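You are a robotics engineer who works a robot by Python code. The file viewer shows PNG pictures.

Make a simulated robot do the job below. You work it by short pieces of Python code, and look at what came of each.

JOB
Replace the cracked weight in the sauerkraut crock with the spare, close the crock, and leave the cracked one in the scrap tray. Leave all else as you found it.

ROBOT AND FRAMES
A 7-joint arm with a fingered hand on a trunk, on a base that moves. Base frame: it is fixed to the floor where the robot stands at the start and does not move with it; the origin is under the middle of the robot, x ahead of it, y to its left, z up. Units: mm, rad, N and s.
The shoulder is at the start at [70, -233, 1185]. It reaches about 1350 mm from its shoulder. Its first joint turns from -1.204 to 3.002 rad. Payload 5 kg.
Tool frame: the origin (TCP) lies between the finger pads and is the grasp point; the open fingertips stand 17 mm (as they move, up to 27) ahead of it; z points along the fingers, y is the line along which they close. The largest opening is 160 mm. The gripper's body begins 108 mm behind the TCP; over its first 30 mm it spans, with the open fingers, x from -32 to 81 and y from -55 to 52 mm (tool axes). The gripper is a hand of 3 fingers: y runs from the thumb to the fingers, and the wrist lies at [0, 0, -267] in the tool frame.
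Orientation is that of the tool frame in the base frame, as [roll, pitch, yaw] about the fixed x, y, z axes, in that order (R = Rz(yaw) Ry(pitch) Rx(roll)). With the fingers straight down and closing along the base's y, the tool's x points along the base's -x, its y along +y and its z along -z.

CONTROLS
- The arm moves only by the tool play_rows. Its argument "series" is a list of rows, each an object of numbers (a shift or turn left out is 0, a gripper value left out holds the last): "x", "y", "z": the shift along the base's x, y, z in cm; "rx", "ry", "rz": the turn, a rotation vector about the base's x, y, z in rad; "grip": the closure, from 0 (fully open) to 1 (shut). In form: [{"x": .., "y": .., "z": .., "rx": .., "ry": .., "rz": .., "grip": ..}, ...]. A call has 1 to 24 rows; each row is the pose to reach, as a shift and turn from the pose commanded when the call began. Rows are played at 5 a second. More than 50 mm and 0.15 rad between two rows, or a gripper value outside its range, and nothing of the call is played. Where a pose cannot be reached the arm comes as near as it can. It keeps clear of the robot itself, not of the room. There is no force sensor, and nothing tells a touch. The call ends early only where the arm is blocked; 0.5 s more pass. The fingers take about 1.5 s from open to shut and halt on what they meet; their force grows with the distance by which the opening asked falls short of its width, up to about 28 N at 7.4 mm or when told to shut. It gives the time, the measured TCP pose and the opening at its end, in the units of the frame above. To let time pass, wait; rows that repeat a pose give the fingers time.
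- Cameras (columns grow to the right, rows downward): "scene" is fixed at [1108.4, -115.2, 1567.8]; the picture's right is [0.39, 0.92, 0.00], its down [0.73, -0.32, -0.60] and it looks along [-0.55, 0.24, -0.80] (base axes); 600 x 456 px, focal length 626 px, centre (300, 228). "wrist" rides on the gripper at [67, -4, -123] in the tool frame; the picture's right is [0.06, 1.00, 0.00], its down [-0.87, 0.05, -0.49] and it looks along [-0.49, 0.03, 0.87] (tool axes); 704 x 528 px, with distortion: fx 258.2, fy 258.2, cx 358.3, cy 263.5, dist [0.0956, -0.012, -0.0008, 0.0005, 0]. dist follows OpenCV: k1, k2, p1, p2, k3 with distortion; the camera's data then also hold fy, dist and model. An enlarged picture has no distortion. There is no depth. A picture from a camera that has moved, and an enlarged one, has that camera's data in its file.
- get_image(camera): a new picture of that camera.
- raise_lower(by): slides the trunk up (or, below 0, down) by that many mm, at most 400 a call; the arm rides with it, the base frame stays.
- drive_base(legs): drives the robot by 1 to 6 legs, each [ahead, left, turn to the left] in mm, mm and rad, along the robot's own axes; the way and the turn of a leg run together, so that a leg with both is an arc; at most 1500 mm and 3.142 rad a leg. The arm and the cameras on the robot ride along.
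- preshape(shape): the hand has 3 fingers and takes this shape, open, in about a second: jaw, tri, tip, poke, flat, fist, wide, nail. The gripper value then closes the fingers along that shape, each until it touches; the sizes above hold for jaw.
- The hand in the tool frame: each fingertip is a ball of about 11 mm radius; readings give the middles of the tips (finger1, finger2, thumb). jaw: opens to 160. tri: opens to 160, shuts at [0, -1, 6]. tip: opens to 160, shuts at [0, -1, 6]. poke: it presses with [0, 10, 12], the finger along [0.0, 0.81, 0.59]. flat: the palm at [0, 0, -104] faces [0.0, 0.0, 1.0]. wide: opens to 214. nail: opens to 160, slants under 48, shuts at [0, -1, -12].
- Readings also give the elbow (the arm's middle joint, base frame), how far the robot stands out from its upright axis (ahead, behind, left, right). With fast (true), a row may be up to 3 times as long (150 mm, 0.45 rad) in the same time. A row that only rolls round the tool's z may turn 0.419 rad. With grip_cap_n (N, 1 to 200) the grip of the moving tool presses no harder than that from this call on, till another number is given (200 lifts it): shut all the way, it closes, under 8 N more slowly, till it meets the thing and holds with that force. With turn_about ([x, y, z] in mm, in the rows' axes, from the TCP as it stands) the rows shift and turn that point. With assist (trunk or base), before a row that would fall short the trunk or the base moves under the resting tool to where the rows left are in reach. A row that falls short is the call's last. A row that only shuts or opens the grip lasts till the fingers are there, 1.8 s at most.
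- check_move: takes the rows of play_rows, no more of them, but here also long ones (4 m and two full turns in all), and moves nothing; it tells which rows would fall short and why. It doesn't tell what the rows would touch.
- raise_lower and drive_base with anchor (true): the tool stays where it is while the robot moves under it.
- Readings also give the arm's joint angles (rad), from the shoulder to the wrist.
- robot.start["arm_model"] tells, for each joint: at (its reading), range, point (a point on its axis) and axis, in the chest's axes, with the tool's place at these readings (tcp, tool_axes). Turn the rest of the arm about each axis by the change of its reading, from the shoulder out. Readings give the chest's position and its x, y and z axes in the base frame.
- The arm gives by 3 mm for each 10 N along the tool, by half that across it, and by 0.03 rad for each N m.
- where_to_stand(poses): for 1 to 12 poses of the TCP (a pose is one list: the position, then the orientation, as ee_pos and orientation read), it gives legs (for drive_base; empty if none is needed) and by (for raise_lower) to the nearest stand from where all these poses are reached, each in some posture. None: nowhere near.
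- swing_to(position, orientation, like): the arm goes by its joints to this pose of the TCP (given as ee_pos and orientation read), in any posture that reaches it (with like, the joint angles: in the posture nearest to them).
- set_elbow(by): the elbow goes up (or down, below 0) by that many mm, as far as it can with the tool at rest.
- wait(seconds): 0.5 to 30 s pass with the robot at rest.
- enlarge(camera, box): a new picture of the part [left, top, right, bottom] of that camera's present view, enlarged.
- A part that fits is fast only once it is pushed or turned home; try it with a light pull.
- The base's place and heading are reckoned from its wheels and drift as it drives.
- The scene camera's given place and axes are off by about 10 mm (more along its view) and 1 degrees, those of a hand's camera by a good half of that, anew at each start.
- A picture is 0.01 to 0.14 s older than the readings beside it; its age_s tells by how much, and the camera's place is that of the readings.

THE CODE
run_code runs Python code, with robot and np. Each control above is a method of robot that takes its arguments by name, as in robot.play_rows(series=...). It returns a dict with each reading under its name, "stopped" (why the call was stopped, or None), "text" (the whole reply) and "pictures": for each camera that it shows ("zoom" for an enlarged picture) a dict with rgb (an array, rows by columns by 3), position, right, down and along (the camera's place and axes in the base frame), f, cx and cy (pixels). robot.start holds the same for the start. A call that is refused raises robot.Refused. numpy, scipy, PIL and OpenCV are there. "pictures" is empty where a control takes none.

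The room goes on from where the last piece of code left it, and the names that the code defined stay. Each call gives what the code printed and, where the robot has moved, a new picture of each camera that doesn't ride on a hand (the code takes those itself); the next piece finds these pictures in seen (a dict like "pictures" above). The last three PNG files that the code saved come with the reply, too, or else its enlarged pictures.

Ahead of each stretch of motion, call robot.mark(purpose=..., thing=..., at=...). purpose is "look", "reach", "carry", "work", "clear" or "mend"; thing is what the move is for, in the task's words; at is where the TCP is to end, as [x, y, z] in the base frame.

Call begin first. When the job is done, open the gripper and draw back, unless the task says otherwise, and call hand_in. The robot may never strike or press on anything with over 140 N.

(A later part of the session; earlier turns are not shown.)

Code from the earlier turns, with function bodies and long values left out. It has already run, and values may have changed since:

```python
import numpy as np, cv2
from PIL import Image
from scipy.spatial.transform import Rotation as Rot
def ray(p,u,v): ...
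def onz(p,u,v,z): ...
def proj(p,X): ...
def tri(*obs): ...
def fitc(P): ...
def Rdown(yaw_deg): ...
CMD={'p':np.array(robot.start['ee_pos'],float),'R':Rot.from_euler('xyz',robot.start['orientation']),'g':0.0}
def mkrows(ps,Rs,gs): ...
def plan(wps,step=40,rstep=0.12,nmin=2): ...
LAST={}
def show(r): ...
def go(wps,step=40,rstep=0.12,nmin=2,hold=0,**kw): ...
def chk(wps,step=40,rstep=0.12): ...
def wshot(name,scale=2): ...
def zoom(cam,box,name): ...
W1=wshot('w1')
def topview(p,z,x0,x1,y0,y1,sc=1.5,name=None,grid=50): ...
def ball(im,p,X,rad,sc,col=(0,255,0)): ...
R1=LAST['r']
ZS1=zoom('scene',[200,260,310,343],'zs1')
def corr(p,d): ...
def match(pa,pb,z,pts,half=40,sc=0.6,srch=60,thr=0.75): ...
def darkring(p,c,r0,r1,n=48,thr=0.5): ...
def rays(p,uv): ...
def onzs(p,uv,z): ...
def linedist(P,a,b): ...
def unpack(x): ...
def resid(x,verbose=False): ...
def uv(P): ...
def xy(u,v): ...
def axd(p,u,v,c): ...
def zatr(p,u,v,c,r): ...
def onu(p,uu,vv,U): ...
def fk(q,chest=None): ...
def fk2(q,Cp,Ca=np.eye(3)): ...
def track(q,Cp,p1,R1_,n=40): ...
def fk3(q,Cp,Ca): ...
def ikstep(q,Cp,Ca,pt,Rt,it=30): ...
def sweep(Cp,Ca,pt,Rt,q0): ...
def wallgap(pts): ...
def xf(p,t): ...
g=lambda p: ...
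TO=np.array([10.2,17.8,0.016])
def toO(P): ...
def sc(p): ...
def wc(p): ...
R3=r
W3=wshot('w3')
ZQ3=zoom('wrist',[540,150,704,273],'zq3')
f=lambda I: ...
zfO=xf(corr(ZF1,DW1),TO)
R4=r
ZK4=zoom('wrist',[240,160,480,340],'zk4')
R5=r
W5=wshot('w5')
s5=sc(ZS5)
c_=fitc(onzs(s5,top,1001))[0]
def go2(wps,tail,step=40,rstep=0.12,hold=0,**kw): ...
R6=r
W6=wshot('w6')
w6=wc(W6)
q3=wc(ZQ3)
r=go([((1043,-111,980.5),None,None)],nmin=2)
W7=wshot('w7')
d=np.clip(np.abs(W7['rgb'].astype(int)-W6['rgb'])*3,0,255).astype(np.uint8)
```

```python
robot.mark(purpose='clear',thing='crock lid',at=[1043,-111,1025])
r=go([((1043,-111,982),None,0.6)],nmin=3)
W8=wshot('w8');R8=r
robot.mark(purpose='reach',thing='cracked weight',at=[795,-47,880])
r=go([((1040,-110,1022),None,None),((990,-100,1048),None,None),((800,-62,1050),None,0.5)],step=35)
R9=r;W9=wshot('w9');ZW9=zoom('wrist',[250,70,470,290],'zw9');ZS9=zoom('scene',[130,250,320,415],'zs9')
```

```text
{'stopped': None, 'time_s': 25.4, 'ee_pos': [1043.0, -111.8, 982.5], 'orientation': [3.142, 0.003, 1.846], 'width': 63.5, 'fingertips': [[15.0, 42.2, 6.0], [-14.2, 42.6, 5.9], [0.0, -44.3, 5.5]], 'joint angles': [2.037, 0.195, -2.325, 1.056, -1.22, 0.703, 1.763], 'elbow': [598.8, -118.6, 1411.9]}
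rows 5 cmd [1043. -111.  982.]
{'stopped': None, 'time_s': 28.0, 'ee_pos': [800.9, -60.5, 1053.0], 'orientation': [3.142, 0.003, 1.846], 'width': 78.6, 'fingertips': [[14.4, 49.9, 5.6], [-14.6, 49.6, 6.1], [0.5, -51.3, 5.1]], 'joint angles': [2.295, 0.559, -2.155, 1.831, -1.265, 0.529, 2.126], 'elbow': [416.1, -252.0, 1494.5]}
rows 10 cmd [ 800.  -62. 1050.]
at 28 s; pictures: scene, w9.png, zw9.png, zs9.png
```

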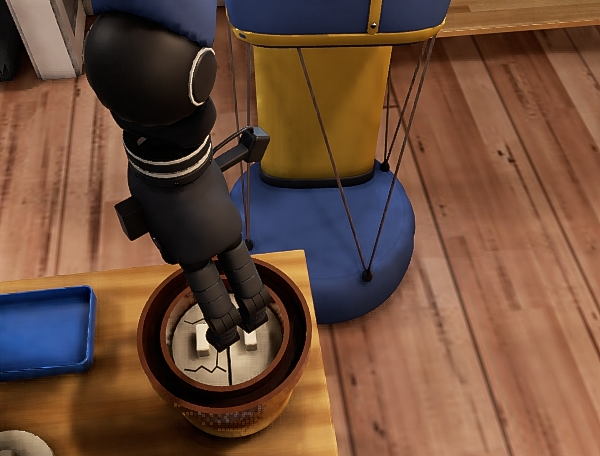

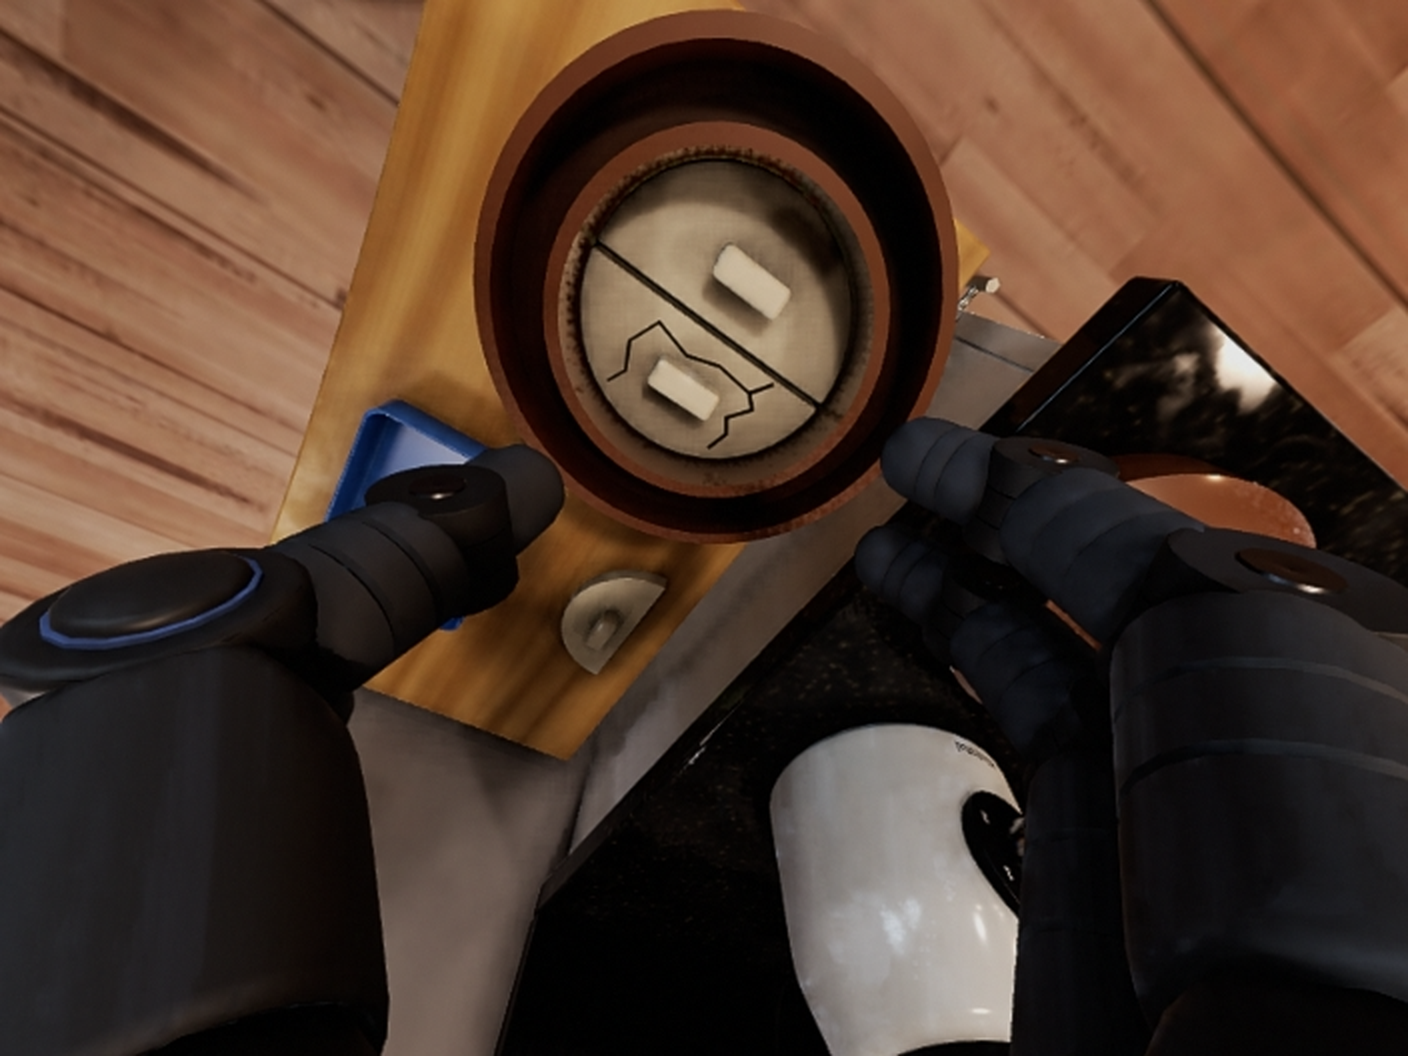

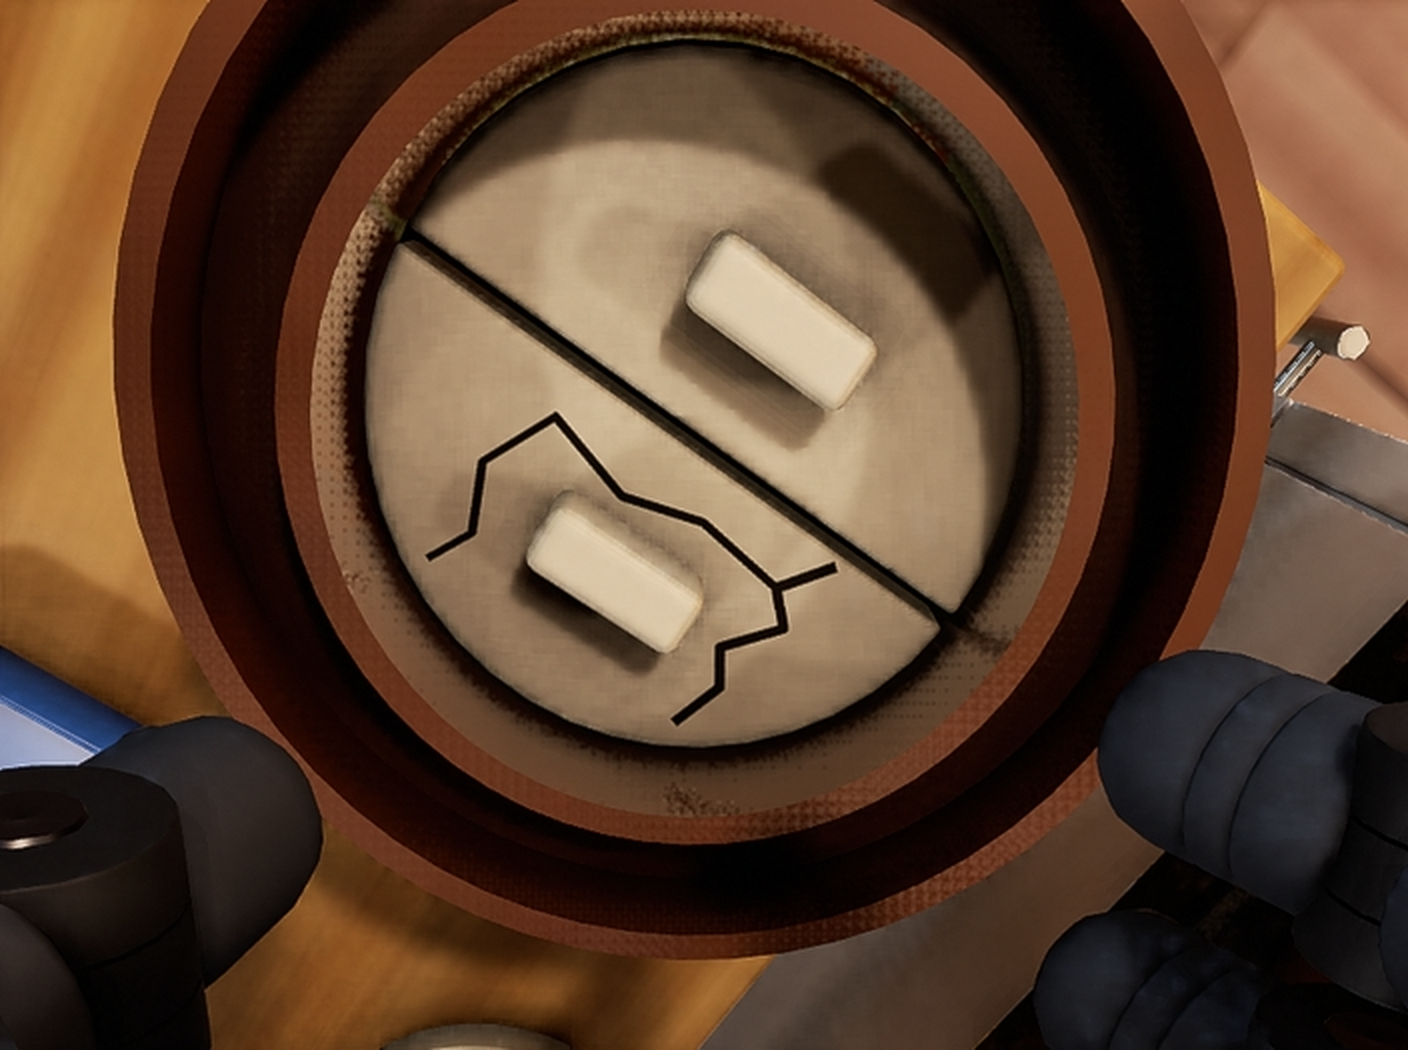

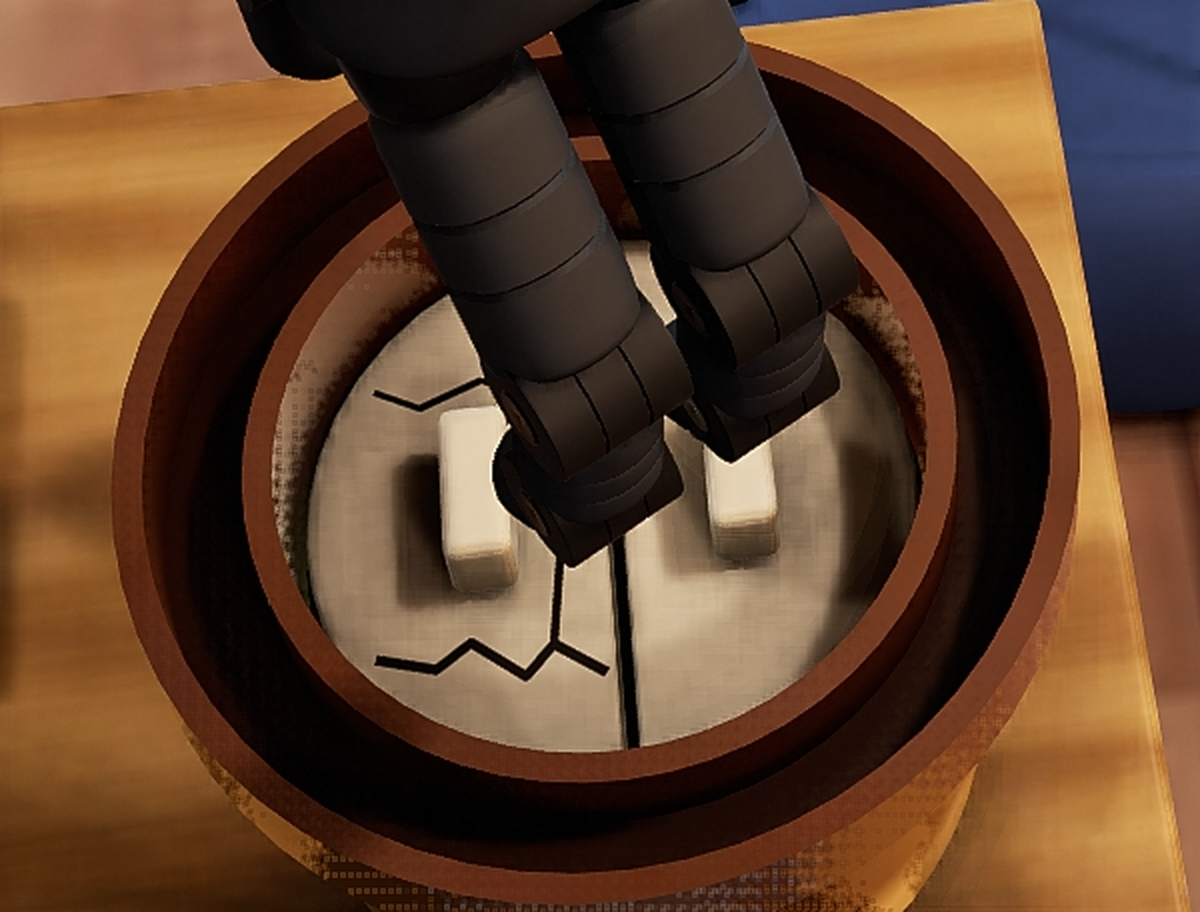

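```python
w9=wc(ZW9);s9=sc(ZS9)
cw=dict(A=(428,557),B=(473,533),C=(483,462),G=(778,587),H=(836,568),I=(785,628),J=(721,649),K=(720,688),L=(674,722))
cs=dict(A=(374,393),B=(419,408),C=(480,381),G=(556,645),H=(608,671),I=(527,677),J=(472,642),K=(436,669),L=(375,660))
for k in cw: print(k,tri((w9,*np.array(cw[k])/2),(s9,*np.array(cs[k])/2)))
lipw=np.array([(310,400),(345,245),(430,120),(560,37),(700,12),(850,45),(990,160),(1060,290),(1079,420),(1040,600),(930,745),(700,816),(500,755),(370,610)])/2
lips=np.array([(272,470),(300,350),(360,258),(420,690),(330,635),(283,550),(500,736),(600,752),(700,738),(800,686),(885,595),(927,470),(905,340)])/2
outw=np.array([(113,330),(150,105),(1240,105),(1277,330),(1240,570),(700,960),(480,915),(300,790),(160,575)])/2
outs=np.array([(111,480),(150,320),(260,170),(1000,200),(1080,430),(1030,650),(850,835),(600,903),(350,840),(180,690)])/2
for zz in (925,930,935,940):
    a=fitc(onzs(w9,lipw,zz));b=fitc(onzs(s9,lips,zz));print('lip',zz,a[0],round(a[1],1),np.abs(a[2]).max().round(1),b[0],round(b[1],1),np.abs(b[2]).max().round(1))
for zz in (938,940,942):
    a=fitc(onzs(w9,outw,zz));b=fitc(onzs(s9,outs,zz));print('out',zz,a[0],round(a[1],1),b[0],round(b[1],1))
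HW9=zoom('wrist',[312,168,372,222],'hw9');HS9=zoom('scene',[180,310,270,378],'hs9')
print(R9['text'])
```

```text
A (array([752.1, -85.9, 908. ]), [0.5, 0.5])
B (array([759.5, -78. , 908.8]), [0.5, 0.5])
C (array([757.9, -64.2, 908.5]), [0.3, 0.3])
G (array([820.9, -67.7, 907.7]), [0.2, 0.2])
H (array([830.5, -59.9, 908.4]), [0.0, 0.0])
I (array([825.3, -75.3, 907.8]), [0.3, 0.3])
J (array([814.3, -83.5, 908.8]), [0.1, 0.1])
K (array([817. , -91.8, 908.3]), [0.3, 0.3])
L (array([ 810.4, -102.7,  907.7]), [0.4, 0.4])
lip 925 [796.9 -49. ] 69.1 1.8 [788.3 -45.3] 67.7 3.4
lip 930 [796.6 -48.1] 67.7 1.7 [790.9 -45.7] 67.2 3.4
lip 935 [796.2 -47.2] 66.3 1.7 [793.4 -46.1] 66.7 3.3
lip 940 [795.9 -46.3] 64.9 1.7 [795.9 -46.5] 66.2 3.3
out 938 [796.  -46.8] 98.3 [793.3 -45.8] 97.7
out 940 [795.8 -46.4] 97.4 [794.3 -46. ] 97.4
out 942 [795.7 -46.1] 96.5 [795.3 -46.1] 97.1
time_s: 28.0
ee_pos: [800.9, -60.5, 1053.0]
orientation: [3.142, 0.003, 1.846]
width: 78.6
shape: jaw
fingertips: [[14.4, 49.9, 5.6], [-14.6, 49.6, 6.1], [0.5, -51.3, 5.1]]
joint angles: [2.295, 0.559, -2.155, 1.831, -1.265, 0.529, 2.126]
elbow: [416.1, -252.0, 1494.5]
joints allow a turn about the tool's z of: [0.873, -5.236]
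trunk travel left (down, up): [-575.0, 365.0]
robot x, y, heading: [160.5, 374.5, -0.34]
stands out: [837.0, 280.0, 280.0, 605.0]
chest position: [164.8, 368.4, 1184.8]
chest axes: [[0.9412, -0.3378, -0.0046], [0.3379, 0.9412, 0.0035], [0.0032, -0.0048, 1.0]]
at 28 s; pictures: hw9.png, hs9.png
```

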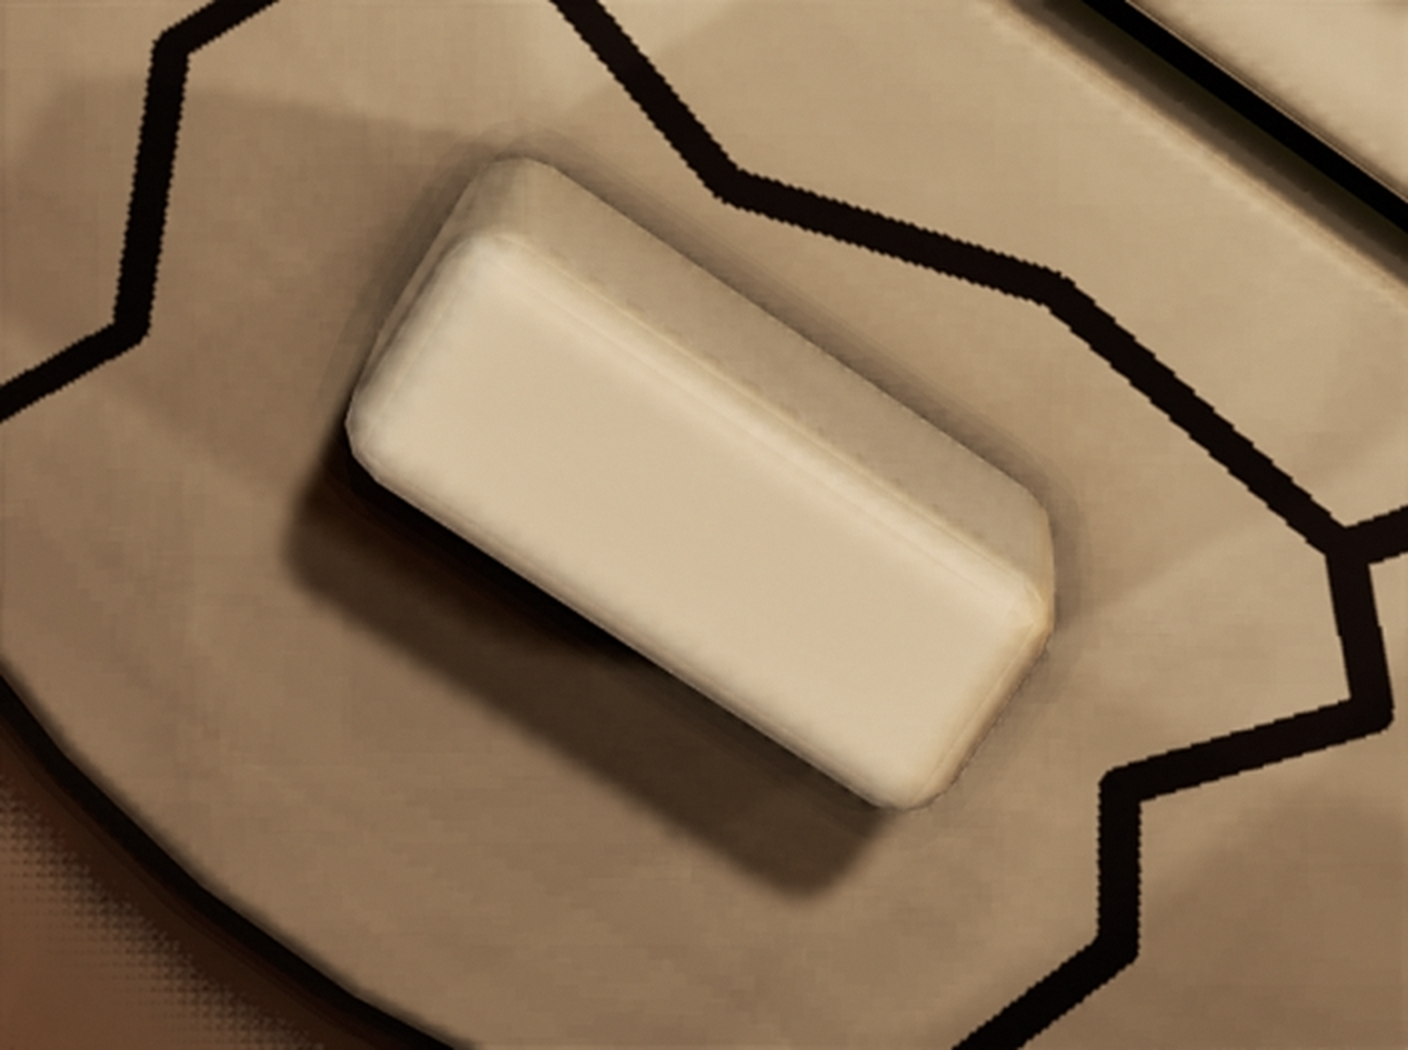

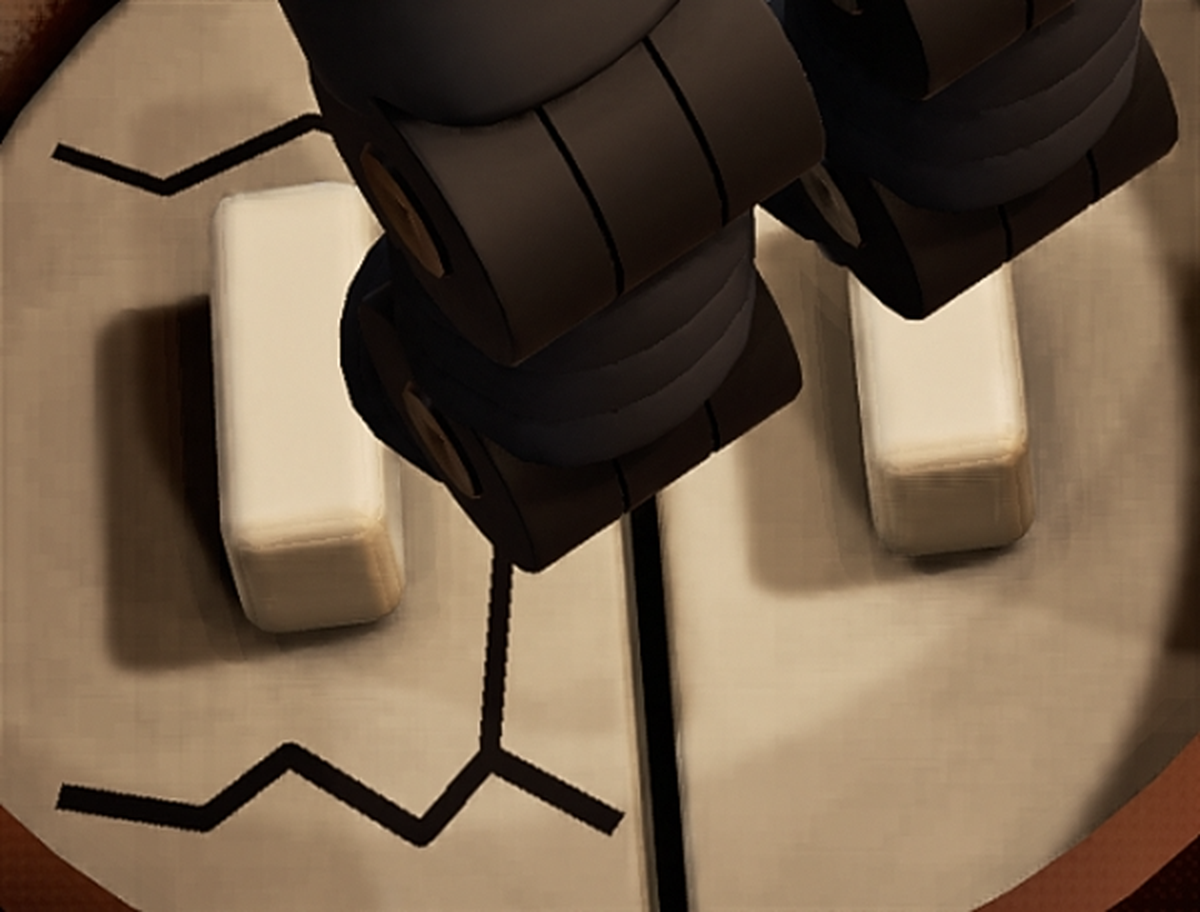

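```python
a=topview(w9,908,720,872,-123,29,4.5,grid=10);b=topview(w9,941,720,872,-123,29,4.5,grid=10)
Image.fromarray(np.hstack([a,b])).save('t9.png')
h9=wc(HW9);hs=sc(HS9)
print('top corners',tri((h9,1035/2,612/2),(hs,377/2,520/2)),tri((h9,905/2,797/2),(hs,232/2,535/2)),tri((h9,360/2,435/2),(hs,222/2,203/2)))
print('foot',onzs(h9,np.array([(560,172),(1020,485),(485,172)])/2,908),onzs(hs,np.array([(275,632),(375,621),(403,580)])/2,908))
for zz in (923,926): print(zz,onzs(h9,np.array([(385,485),(865,798),(352,405),(455,250),(1050,635),(945,790),(530,245),(1010,570)])/2,zz).round(1).tolist())
wa=np.array([(403,245),(375,330),(366,410),(385,520),(450,640),(560,720),(690,746),(820,718),(900,670),(940,628)])/2
print('cracked arc',fitc(onzs(w9,wa,908)))
print('straight',onzs(w9,np.array([(403,245),(940,628),(412,230),(957,613)])/2,908))
wb=np.array([(414,228),(480,135),(570,70),(690,43),(820,70),(940,170),(1005,290),(1022,420),(995,545),(957,613)])/2
print('good arc',fitc(onzs(w9,wb,908)))
```

```text
top corners (array([805. , -71.2, 925.9]), [0.0, 0.0]) (array([801.9, -82.4, 925.6]), [0.5, 0.5]) (array([772. , -74.3, 925.9]), [0.4, 0.4])
foot [[777.4 -63.3 908. ]
 [803.9 -70.2 908. ]
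 [773.9 -64.5 908. ]] [[803.  -81.7 908. ]
 [805.2 -73.5 908. ]
 [802.5 -70.1 908. ]]
923 [[774.0, -76.6, 923.0], [800.5, -83.5, 923.0], [771.4, -73.5, 923.0], [774.0, -65.0, 923.0], [806.3, -72.8, 923.0], [804.1, -81.8, 923.0], [777.2, -63.6, 923.0], [803.4, -70.4, 923.0]]
926 [[774.0, -75.7, 926.0], [800.3, -82.5, 926.0], [771.5, -72.7, 926.0], [774.1, -64.2, 926.0], [806.0, -71.9, 926.0], [803.8, -80.9, 926.0], [777.2, -62.9, 926.0], [803.1, -69.6, 926.0]]
cracked arc (array([795.2, -48. ]), np.float64(62.25644770756289), array([-0. , -0.3, -0. , -0.1,  0.7,  0.1, -0.6, -0.5,  0.3,  0.3]))
straight [[734.9 -32.7 908. ]
 [855.7 -64.2 908. ]
 [735.8 -29.8 908. ]
 [857.6 -60.1 908. ]]
good arc (array([795.7, -46.5]), np.float64(62.825045043344026), array([-0.8, -0.1,  0.6,  0.7,  0.5, -0.7, -0.7, -0.4,  0.3,  0.6]))
at 28 s; pictures: t9.png
```

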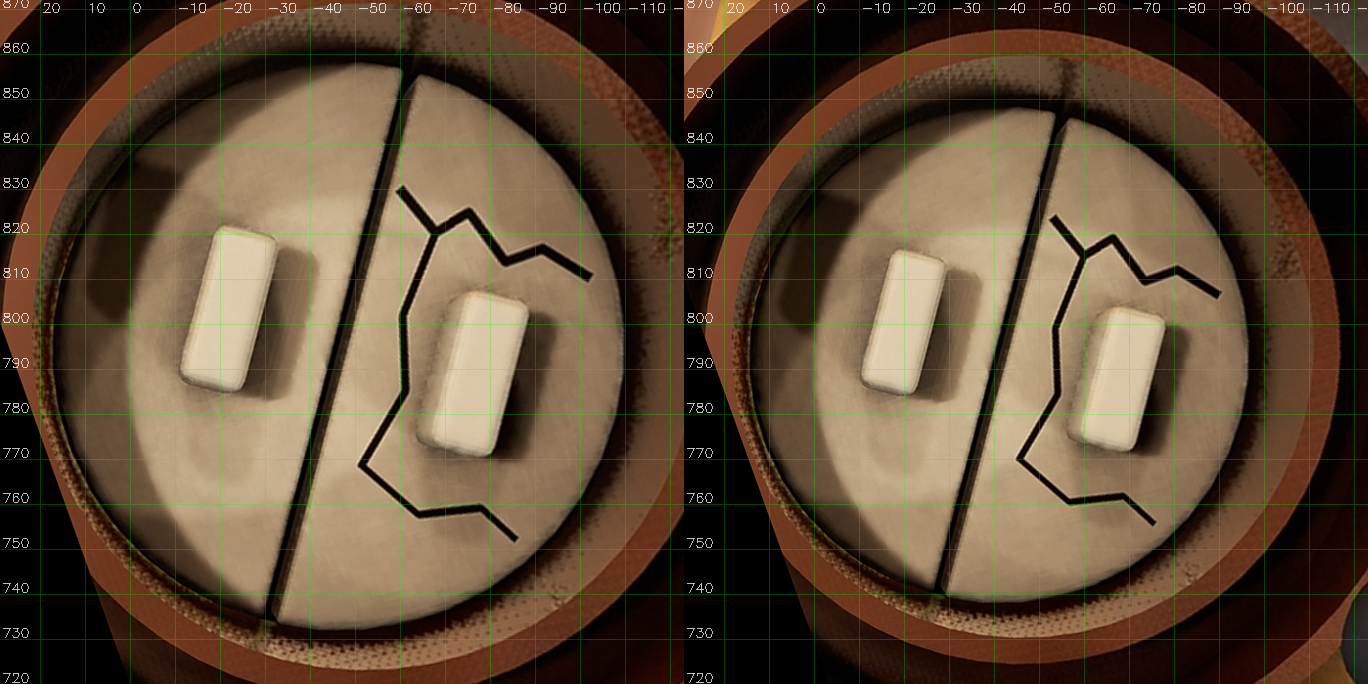

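```python
def intool(p,r):
    q=dict(p);Rt=Rot.from_euler('xyz',r['orientation']).inv()
    q['position']=Rt.apply(np.array(p['position'])-r['ee_pos'])
    for k in('right','down','along'): q[k]=Rt.apply(p[k])
    return q
def onx(p,u,v,x):
    o,d=ray(p,u/2,v/2);return o+d*(x-o[0])/d[0]
for name,p,r,pts in [('160',W1,R1,[(273,475),(183,585),(1177,464),(1315,577)]),('78',W9,R9,[(438,488),(152,595),(1052,455),(1290,570)]),('70',W3,R3,[(445,489),(158,593),(1023,448),(1253,560)]),('25',W6,R6,[(555,490),(307,565),(930,439),(1140,538)])]:
    q=intool(wc(p),r);print(name,r['fingertips'])
    print('  thumb dip',onx(q,*pts[0],12.5),'pip',onx(q,*pts[1],15),' f1 dip',onx(q,*pts[2],27),'pip',onx(q,*pts[3],29))
q=intool(wc(ZK4),R4)
print('thumb dip disc',[onx(q,*a,12) for a in [(35,515),(390,500),(213,432),(215,583),(213,493)]])
print('f1 dip disc',[onx(q,*a,26) for a in [(1168,345),(1260,308),(1320,350)]])
# stereo check of the knuckles of finger 2 and 1 (scene zoom at 78 mm opening)
qs=intool(hs,R9)
print('f2 hubs in scene', onx(qs,441,438,-27),onx(qs,403,210,-29))
q=intool(sc(ZS1),dict(ee_pos=np.r_[toO(R1['ee_pos'][:2]),R1['ee_pos'][2]],orientation=np.array(R1['orientation'])+[0,0,TO[2]]))
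print('open: f2 dip',onx(q,425,437,-27),'pip',onx(q,270,48,-29),'nail',onx(q,660,665,-15))
def sideview(p,r,x,name=None):
    q=intool(wc(p),r);ys=np.arange(-100,100,0.2);zs=np.arange(-80,25,0.2);Z,Y=np.meshgrid(zs,ys,indexing='ij')
    u_=proj(q,np.c_[np.full(Y.size,x),Y.ravel(),Z.ravel()]).astype(np.float32)
    im=cv2.remap(p['rgb'],u_[:,0].reshape(Y.shape),u_[:,1].reshape(Y.shape),cv2.INTER_CUBIC);im=(255*(im/255.)**0.6).astype(np.uint8)
    for y in range(-100,100,10): cv2.line(im,((y+100)*5,0),((y+100)*5,8),(0,255,0),1);cv2.putText(im,str(y),((y+100)*5,20),0,0.4,(0,255,0),1)
    for z in range(-80,25,10): cv2.line(im,(0,(z+80)*5),(8,(z+80)*5),(0,255,0),1);cv2.putText(im,str(z),(10,(z+80)*5),0,0.4,(0,255,0),1)
    return im
Image.fromarray(np.vstack([sideview(W5,R5,12),sideview(W5,R5,26)])).save('g.png')
```

```text
160 [[15.4, 90.1, 6.0], [-15.2, 90.0, 4.8], [0.7, -91.6, 4.4]]
  thumb dip [ 12.5 -86.9 -21. ] pip [ 15.  -70.5 -58.5]  f1 dip [ 27.   83.5 -22. ] pip [ 29.   66.6 -63. ]
78 [[14.4, 49.9, 5.6], [-14.6, 49.6, 6.1], [0.5, -51.3, 5.1]]
  thumb dip [ 12.5 -53.5 -26.3] pip [ 15.  -67.5 -62.6]  f1 dip [ 27.   55.7 -28.3] pip [ 29.   58.  -65.9]
70 [[14.5, 43.5, 5.7], [-14.4, 42.6, 5.9], [-0.2, -49.8, 5.2]]
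  thumb dip [ 12.5 -53.6 -22.4] pip [ 15.  -69.4 -59.8]  f1 dip [ 27.   56.9 -19.3] pip [ 29.   60.7 -60.7]
25 [[15.1, 23.3, 6.3], [-15.4, 22.2, 5.5], [-0.1, -22.7, 4.1]]
  thumb dip [ 12.5 -35.1 -20.9] pip [ 15.  -59.5 -54.1]  f1 dip [ 27.   39.9 -17.1] pip [ 29.   51.1 -57.7]
thumb dip disc [array([ 12. , -44.3, -29.2]), array([ 12. , -22.5, -24. ]), array([ 12. , -36.9, -14.7]), array([ 12. , -30.9, -36.6]), array([ 12. , -34.2, -24.5])]
f1 dip disc [array([ 26. ,  28.3, -22.7]), array([ 26. ,  37.4, -13.6]), array([ 26. ,  38.7, -21.8])]
f2 hubs in scene [-27.   58.2  -4.6] [-29.   65.3 -51.6]
open: f2 dip [-27.   87.  -22.8] pip [-29.   75.  -65.3] nail [-15.   99.2  10.5]
at 28 s; pictures: g.png
```

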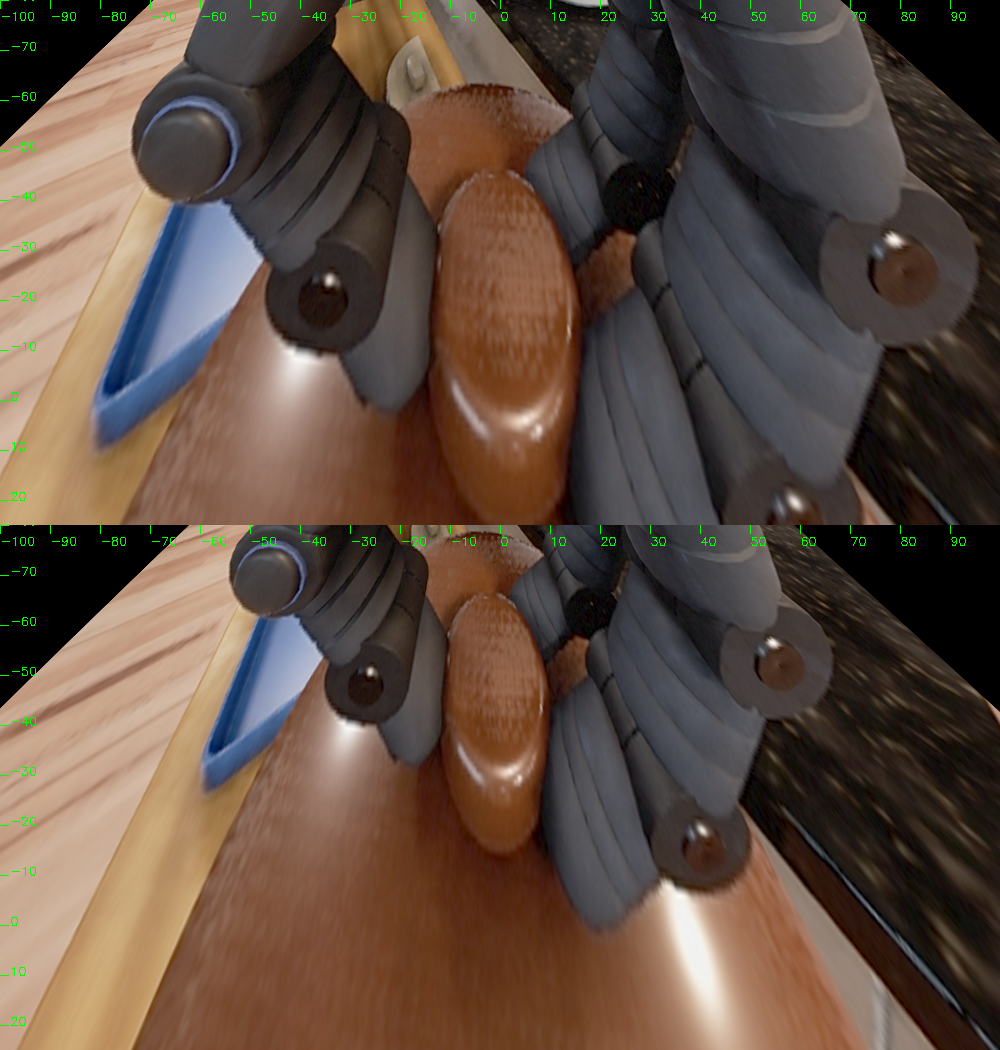

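```python
def radial_edge(p,c,z,r0,r1,angs,feat,sign):
    out=[]
    for a in np.radians(angs):
        rr=np.arange(r0,r1,0.05);prof=0
        for da in (-0.02,0,0.02):
            P=np.c_[c[0]+rr*np.cos(a+da),c[1]+rr*np.sin(a+da),np.full(len(rr),z)];u_=proj(p,P)-0.5
            prof=prof+cv2.remap(feat,u_[:,0].astype(np.float32)[None],u_[:,1].astype(np.float32)[None],cv2.INTER_LINEAR,borderMode=cv2.BORDER_REPLICATE)[0]
        from scipy.ndimage import gaussian_filter1d
        g_=gaussian_filter1d(prof,6,order=1)*sign;k=g_.argmax()
        P=np.array([[c[0]+rr[k]*np.cos(a),c[1]+rr[k]*np.sin(a),z]]);u_=proj(p,P)[0]
        if 2<u_[0]<p['rgb'].shape[1]-2 and 2<u_[1]<p['rgb'].shape[0]-2: out.append(u_)
    return np.array(out)
def rfit(P):
    for _ in range(4):
        c,r_,e=fitc(P);P=P[np.abs(e)<max(0.25,1.5*e.std())]
    c,r_,e=fitc(P);return c.round(2).tolist(),round(r_,2),round(e.std(),2),len(P)
red=lambda p:(p['rgb'][:,:,0].astype(np.float32)+3)/(p['rgb'][:,:,1].astype(np.float32)+3)
val=lambda p:p['rgb'][:,:,0].astype(np.float32)
c=np.array([795.5,-46.8])
iw=radial_edge(w9,c,940,61.5,68,range(0,360,6),red(w9),1);isn=radial_edge(s9,c,940,61.5,68,list(range(-120,100,5)),red(s9),1)
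ow=radial_edge(w9,c,940,68,75,range(0,360,6),val(w9),-1);osn=radial_edge(s9,c,940,68,75,list(range(-130,115,5)),val(s9),-1)
rw=radial_edge(w9,c,940,88,95,range(0,360,6),val(w9),1);rs=radial_edge(s9,c,940,88,95,list(range(-140,140,5)),val(s9),1)
for zz in (936,938,940,942):
    print(zz,'in',rfit(onzs(w9,iw,zz)),rfit(onzs(s9,isn,zz)));print('    out',rfit(onzs(w9,ow,zz)),rfit(onzs(s9,osn,zz)));print('    rim',rfit(onzs(w9,rw,zz)),rfit(onzs(s9,rs,zz)))
```

```text
936 in ([795.65, -47.2], np.float64(66.12), np.float64(0.06), 45) ([794.74, -47.4], np.float64(65.96), np.float64(0.13), 32)
    out ([795.67, -47.17], np.float64(72.15), np.float64(0.03), 53) ([794.52, -46.96], np.float64(72.32), np.float64(0.03), 49)
    rim ([795.94, -47.9], np.float64(92.72), np.float64(0.04), 45) ([792.48, -46.64], np.float64(91.91), np.float64(0.04), 56)
938 in ([795.51, -46.84], np.float64(65.55), np.float64(0.06), 45) ([795.75, -47.56], np.float64(65.76), np.float64(0.13), 32)
    out ([795.53, -46.81], np.float64(71.53), np.float64(0.03), 53) ([795.53, -47.12], np.float64(72.1), np.float64(0.03), 49)
    rim ([795.8, -47.53], np.float64(91.92), np.float64(0.04), 45) ([793.5, -46.8], np.float64(91.62), np.float64(0.04), 56)
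940 in ([795.38, -46.48], np.float64(64.98), np.float64(0.06), 45) ([796.76, -47.71], np.float64(65.55), np.float64(0.13), 32)
    out ([795.4, -46.44], np.float64(70.91), np.float64(0.03), 53) ([796.54, -47.27], np.float64(71.87), np.float64(0.03), 49)
    rim ([795.67, -47.16], np.float64(91.12), np.float64(0.04), 45) ([794.51, -46.96], np.float64(91.33), np.float64(0.04), 56)
942 in ([795.24, -46.12], np.float64(64.41), np.float64(0.06), 45) ([797.77, -47.87], np.float64(65.34), np.float64(0.13), 32)
    out ([795.26, -46.08], np.float64(70.29), np.float64(0.03), 53) ([797.55, -47.43], np.float64(71.65), np.float64(0.03), 49)
    rim ([795.53, -46.8], np.float64(90.32), np.float64(0.04), 45) ([795.53, -47.12], np.float64(91.04), np.float64(0.04), 56)
at 28 s; pictures: none, as the robot has not moved
```

```python
CC=np.array([795.6,-47.1]);YW=-14.6
eA=np.array([np.cos(np.radians(YW)),np.sin(np.radians(YW))]);eN=np.array([-eA[1],eA[0]])   # along the grip, toward the crock's middle
HC=np.array([788.8,-73.3])
pg=HC+2*eN
robot.mark(purpose='reach',thing='cracked weight',at=[float(pg[0]),float(pg[1]),926.5])
r=go([((*pg,985),Rdown(YW),0.86),((*pg,950),None,0.875)],step=20,rstep=0.125)
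R10=r;W10=wshot('w10');ZW10=zoom('wrist',[250,130,470,320],'zw10');ZS10=zoom('scene',[150,275,290,385],'zs10')
```

```text
{'stopped': None, 'time_s': 31.7, 'ee_pos': [789.8, -71.8, 952.3], 'orientation': [-3.141, 0.001, 2.883], 'width': 20.9, 'fingertips': [[14.9, 20.0, 5.8], [-15.3, 20.4, 6.4], [1.0, -21.6, 4.6]], 'joint angles': [2.22, 0.578, -2.244, 1.899, -1.133, 0.408, 1.143], 'elbow': [430.6, -269.8, 1458.9]}
rows 16 cmd [789.3 -71.4 950. ]
at 32 s; pictures: scene, w10.png, zw10.png, zs10.png
```

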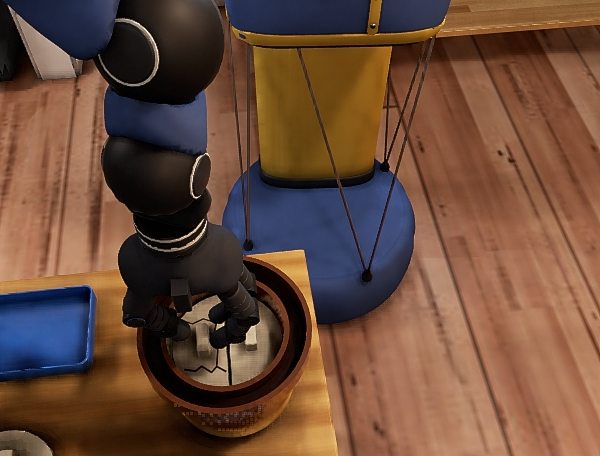

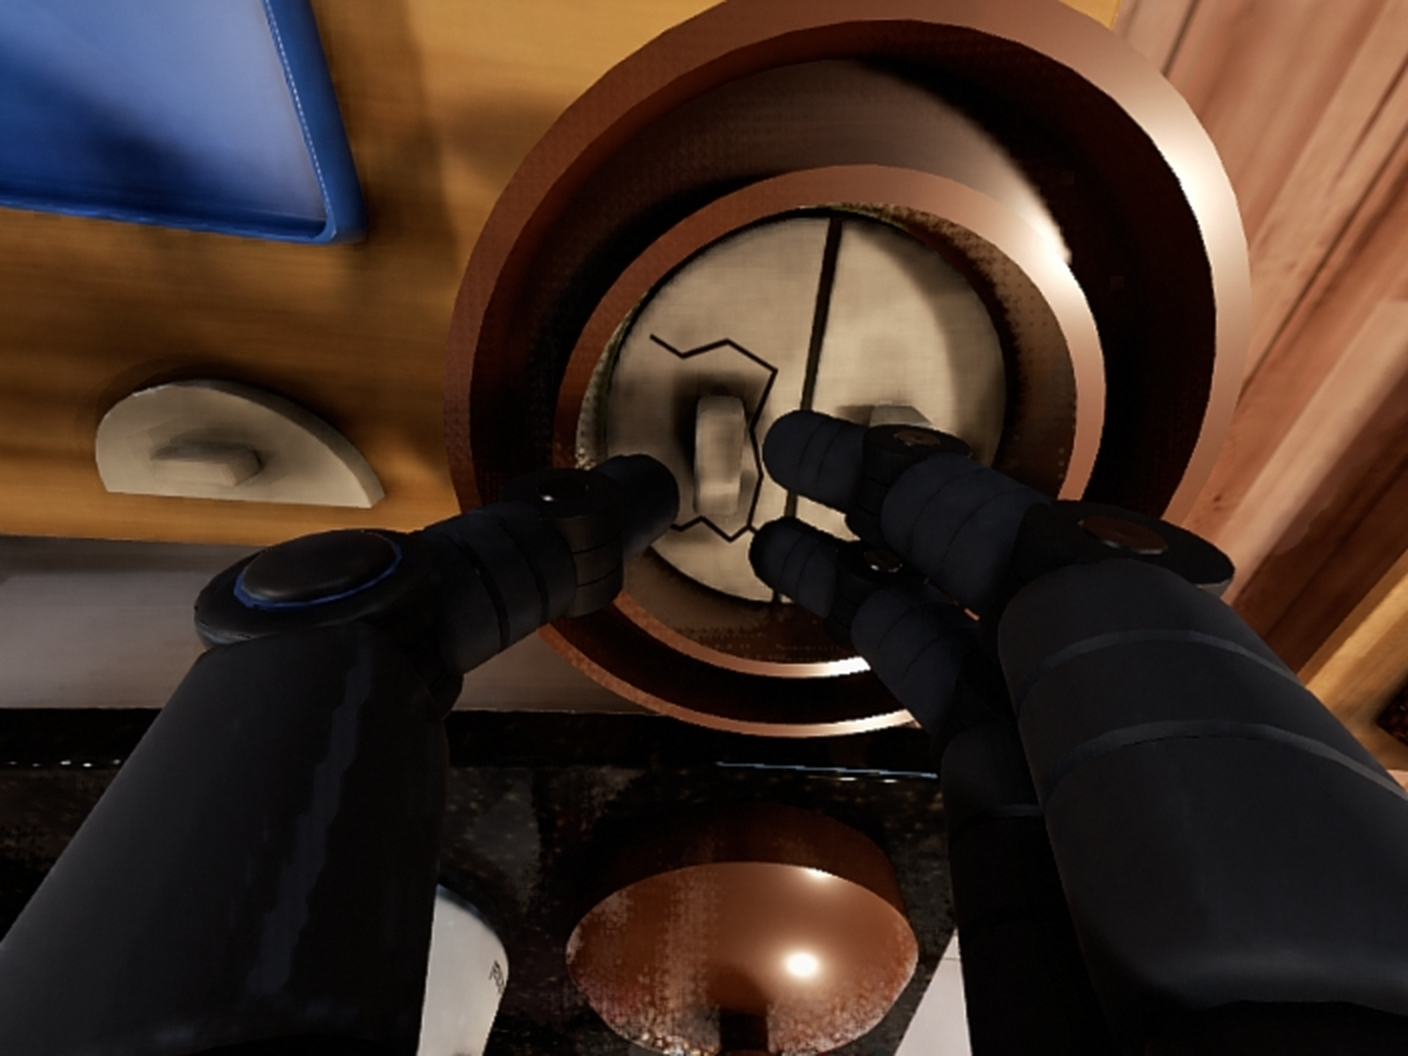

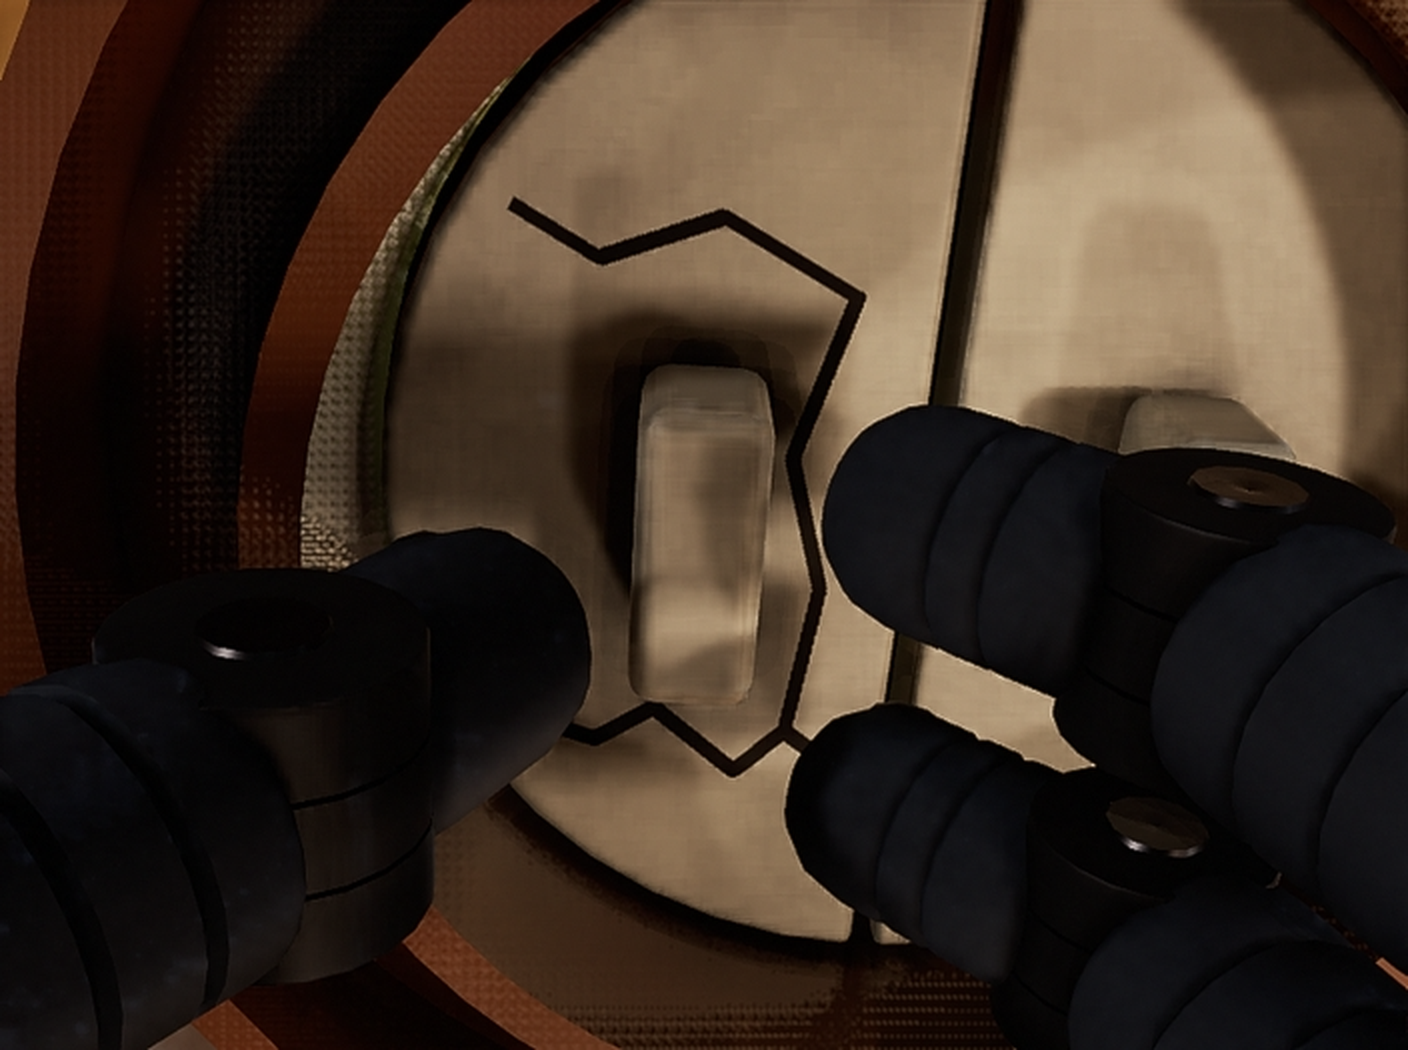

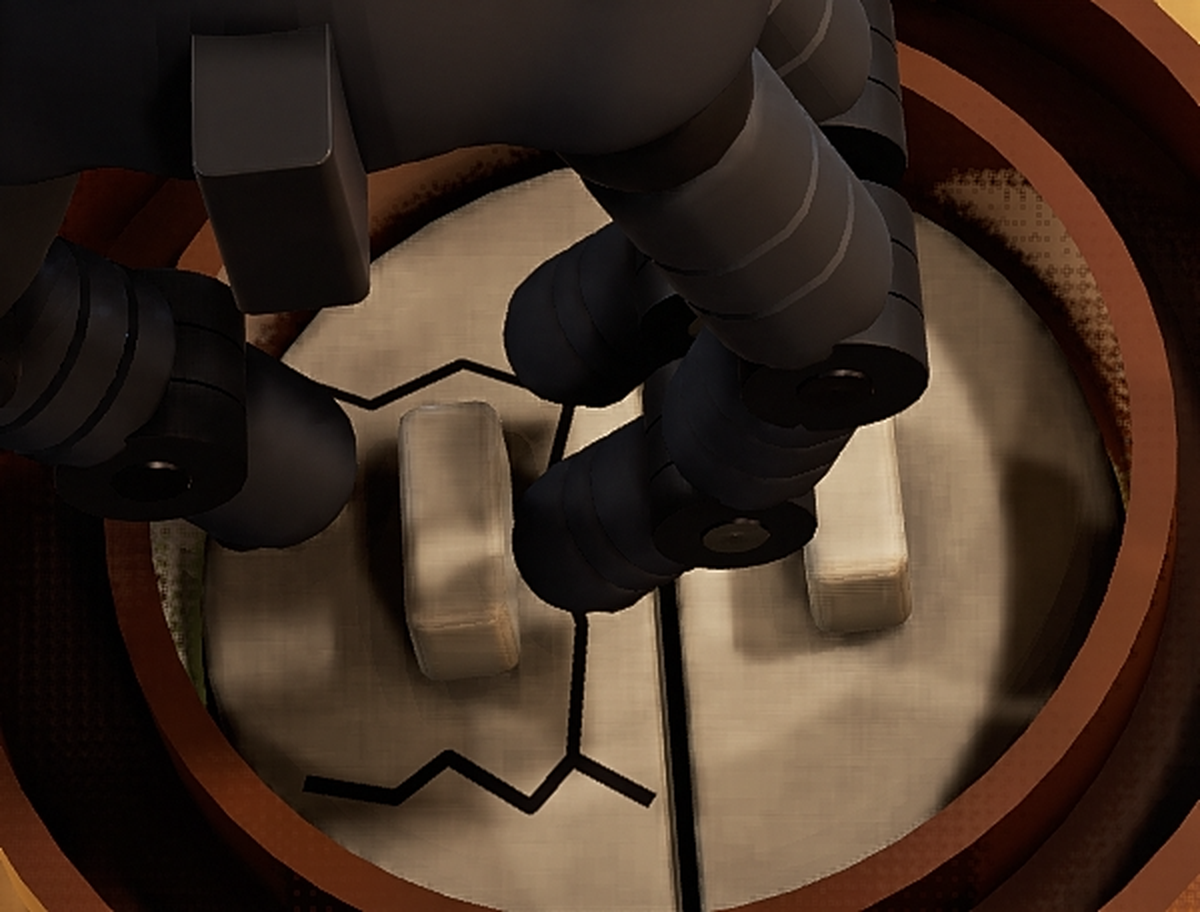

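```python
w10=wc(ZW10);s10=sc(ZS10)
c10=dict(A=(512,204),B=(601,258),C=(724,217),D=(860,297),G=(786,735),I=(733,771),J=(655,711))
cw['D']=(556,416)
cs10=dict(B=(371,404),C=(463,365),G=(575,761),I=(531,807),J=(449,757))
for k in c10: print(k,tri((w10,*np.array(c10[k])/2),(w9,*np.array(cw[k])/2)), tri((w10,*np.array(c10[k])/2),(s10,*np.array(cs10[k])/2)) if k in cs10 else '')
def T(P,r): return Rot.from_euler('xyz',r['orientation']).inv().apply(np.atleast_2d(P)-r['ee_pos'])
print('handle sides',T(onzs(w10,np.array([(638,440),(629,680),(774,440),(752,685)])/2,924.5),R10))
print('far end',T(onzs(w10,np.array([(690,704)])/2,925.5),R10),'near foot',T(onzs(w10,np.array([(705,366)])/2,908),R10))
print('straight edge',T(onzs(w10,np.array([(982,5),(931,400),(851,935)])/2,907.5),R10))
q=intool(w10,R10);print('thumb dip',onx(q,262,628,12.5),'f1',onx(q,1248,490,27),'f2',onx(q,1157,825,-3))
qs=intool(s10,R10);print('thumb dip scene',onx(qs,155,480,-12.5),'f2',onx(qs,735,535,-27))
def overlay(p,r,name,sc_=2,extra=()):
    im=cv2.resize((255*(p['rgb']/255.)**0.6).astype(np.uint8),None,fx=sc_,fy=sc_,interpolation=cv2.INTER_CUBIC);Rt=Rot.from_euler('xyz',r['orientation'])
    for f_ in r['fingertips']: ball(im,p,np.array(r['ee_pos'])+Rt.apply(f_),10.6,sc_)
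    for P in extra: cv2.polylines(im,[np.round(proj(p,P)*sc_).astype(np.int32)],True,(255,0,255),1,cv2.LINE_AA)
    Image.fromarray(im).save(name+'.png')
def circ(c,r_,z): t=np.linspace(0,2*np.pi,90);return np.c_[c[0]+r_*np.cos(t),c[1]+r_*np.sin(t),np.full(90,z)]
overlay(w10,R10,'o1',extra=[circ(CC,66,936.5)]);overlay(s10,R10,'o2',extra=[circ(CC,66,936.5)])
```

```text
A (array([752.4, -85.1, 908.9]), [0.2, 0.2]) 
B (array([759.6, -77.3, 908.9]), [0.4, 0.4]) (array([759.3, -77.6, 908.8]), [0.6, 0.6])
C (array([757.9, -63.6, 908.8]), [0.3, 0.3]) (array([757.8, -63.8, 908.2]), [0.4, 0.4])
D (array([768.8, -50.7, 909.1]), [0.3, 0.3]) 
G (array([820.6, -67. , 909.4]), [0.1, 0.1]) (array([821.2, -67.5, 908.3]), [0.5, 0.5])
I (array([825.3, -74.7, 908.3]), [0.2, 0.2]) (array([825.2, -75. , 908.1]), [0.5, 0.5])
J (array([814.1, -82.7, 909.6]), [0.4, 0.4]) (array([814.4, -83.1, 908.6]), [0.6, 0.6])
handle sides [[ 13.7  -7.6  27.8]
 [-14.   -7.3  27.8]
 [ 14.6   6.2  27.8]
 [-13.7   6.4  27.8]]
far end [[-16.1  -0.3  26.8]] near foot [[17.1 -0.9 44.3]]
straight edge [[ 54.7  23.9  44.7]
 [ 14.9  24.8  44.8]
 [-60.7  25.   44.8]]
thumb dip [ 12.5 -34.2 -17.7] f1 [ 27.   37.7 -14.6] f2 [ -3.   38.1 -13.7]
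thumb dip scene [-12.5 -34.7 -19.3] f2 [-27.   37.8 -14.4]
at 32 s; pictures: o1.png, o2.png
```

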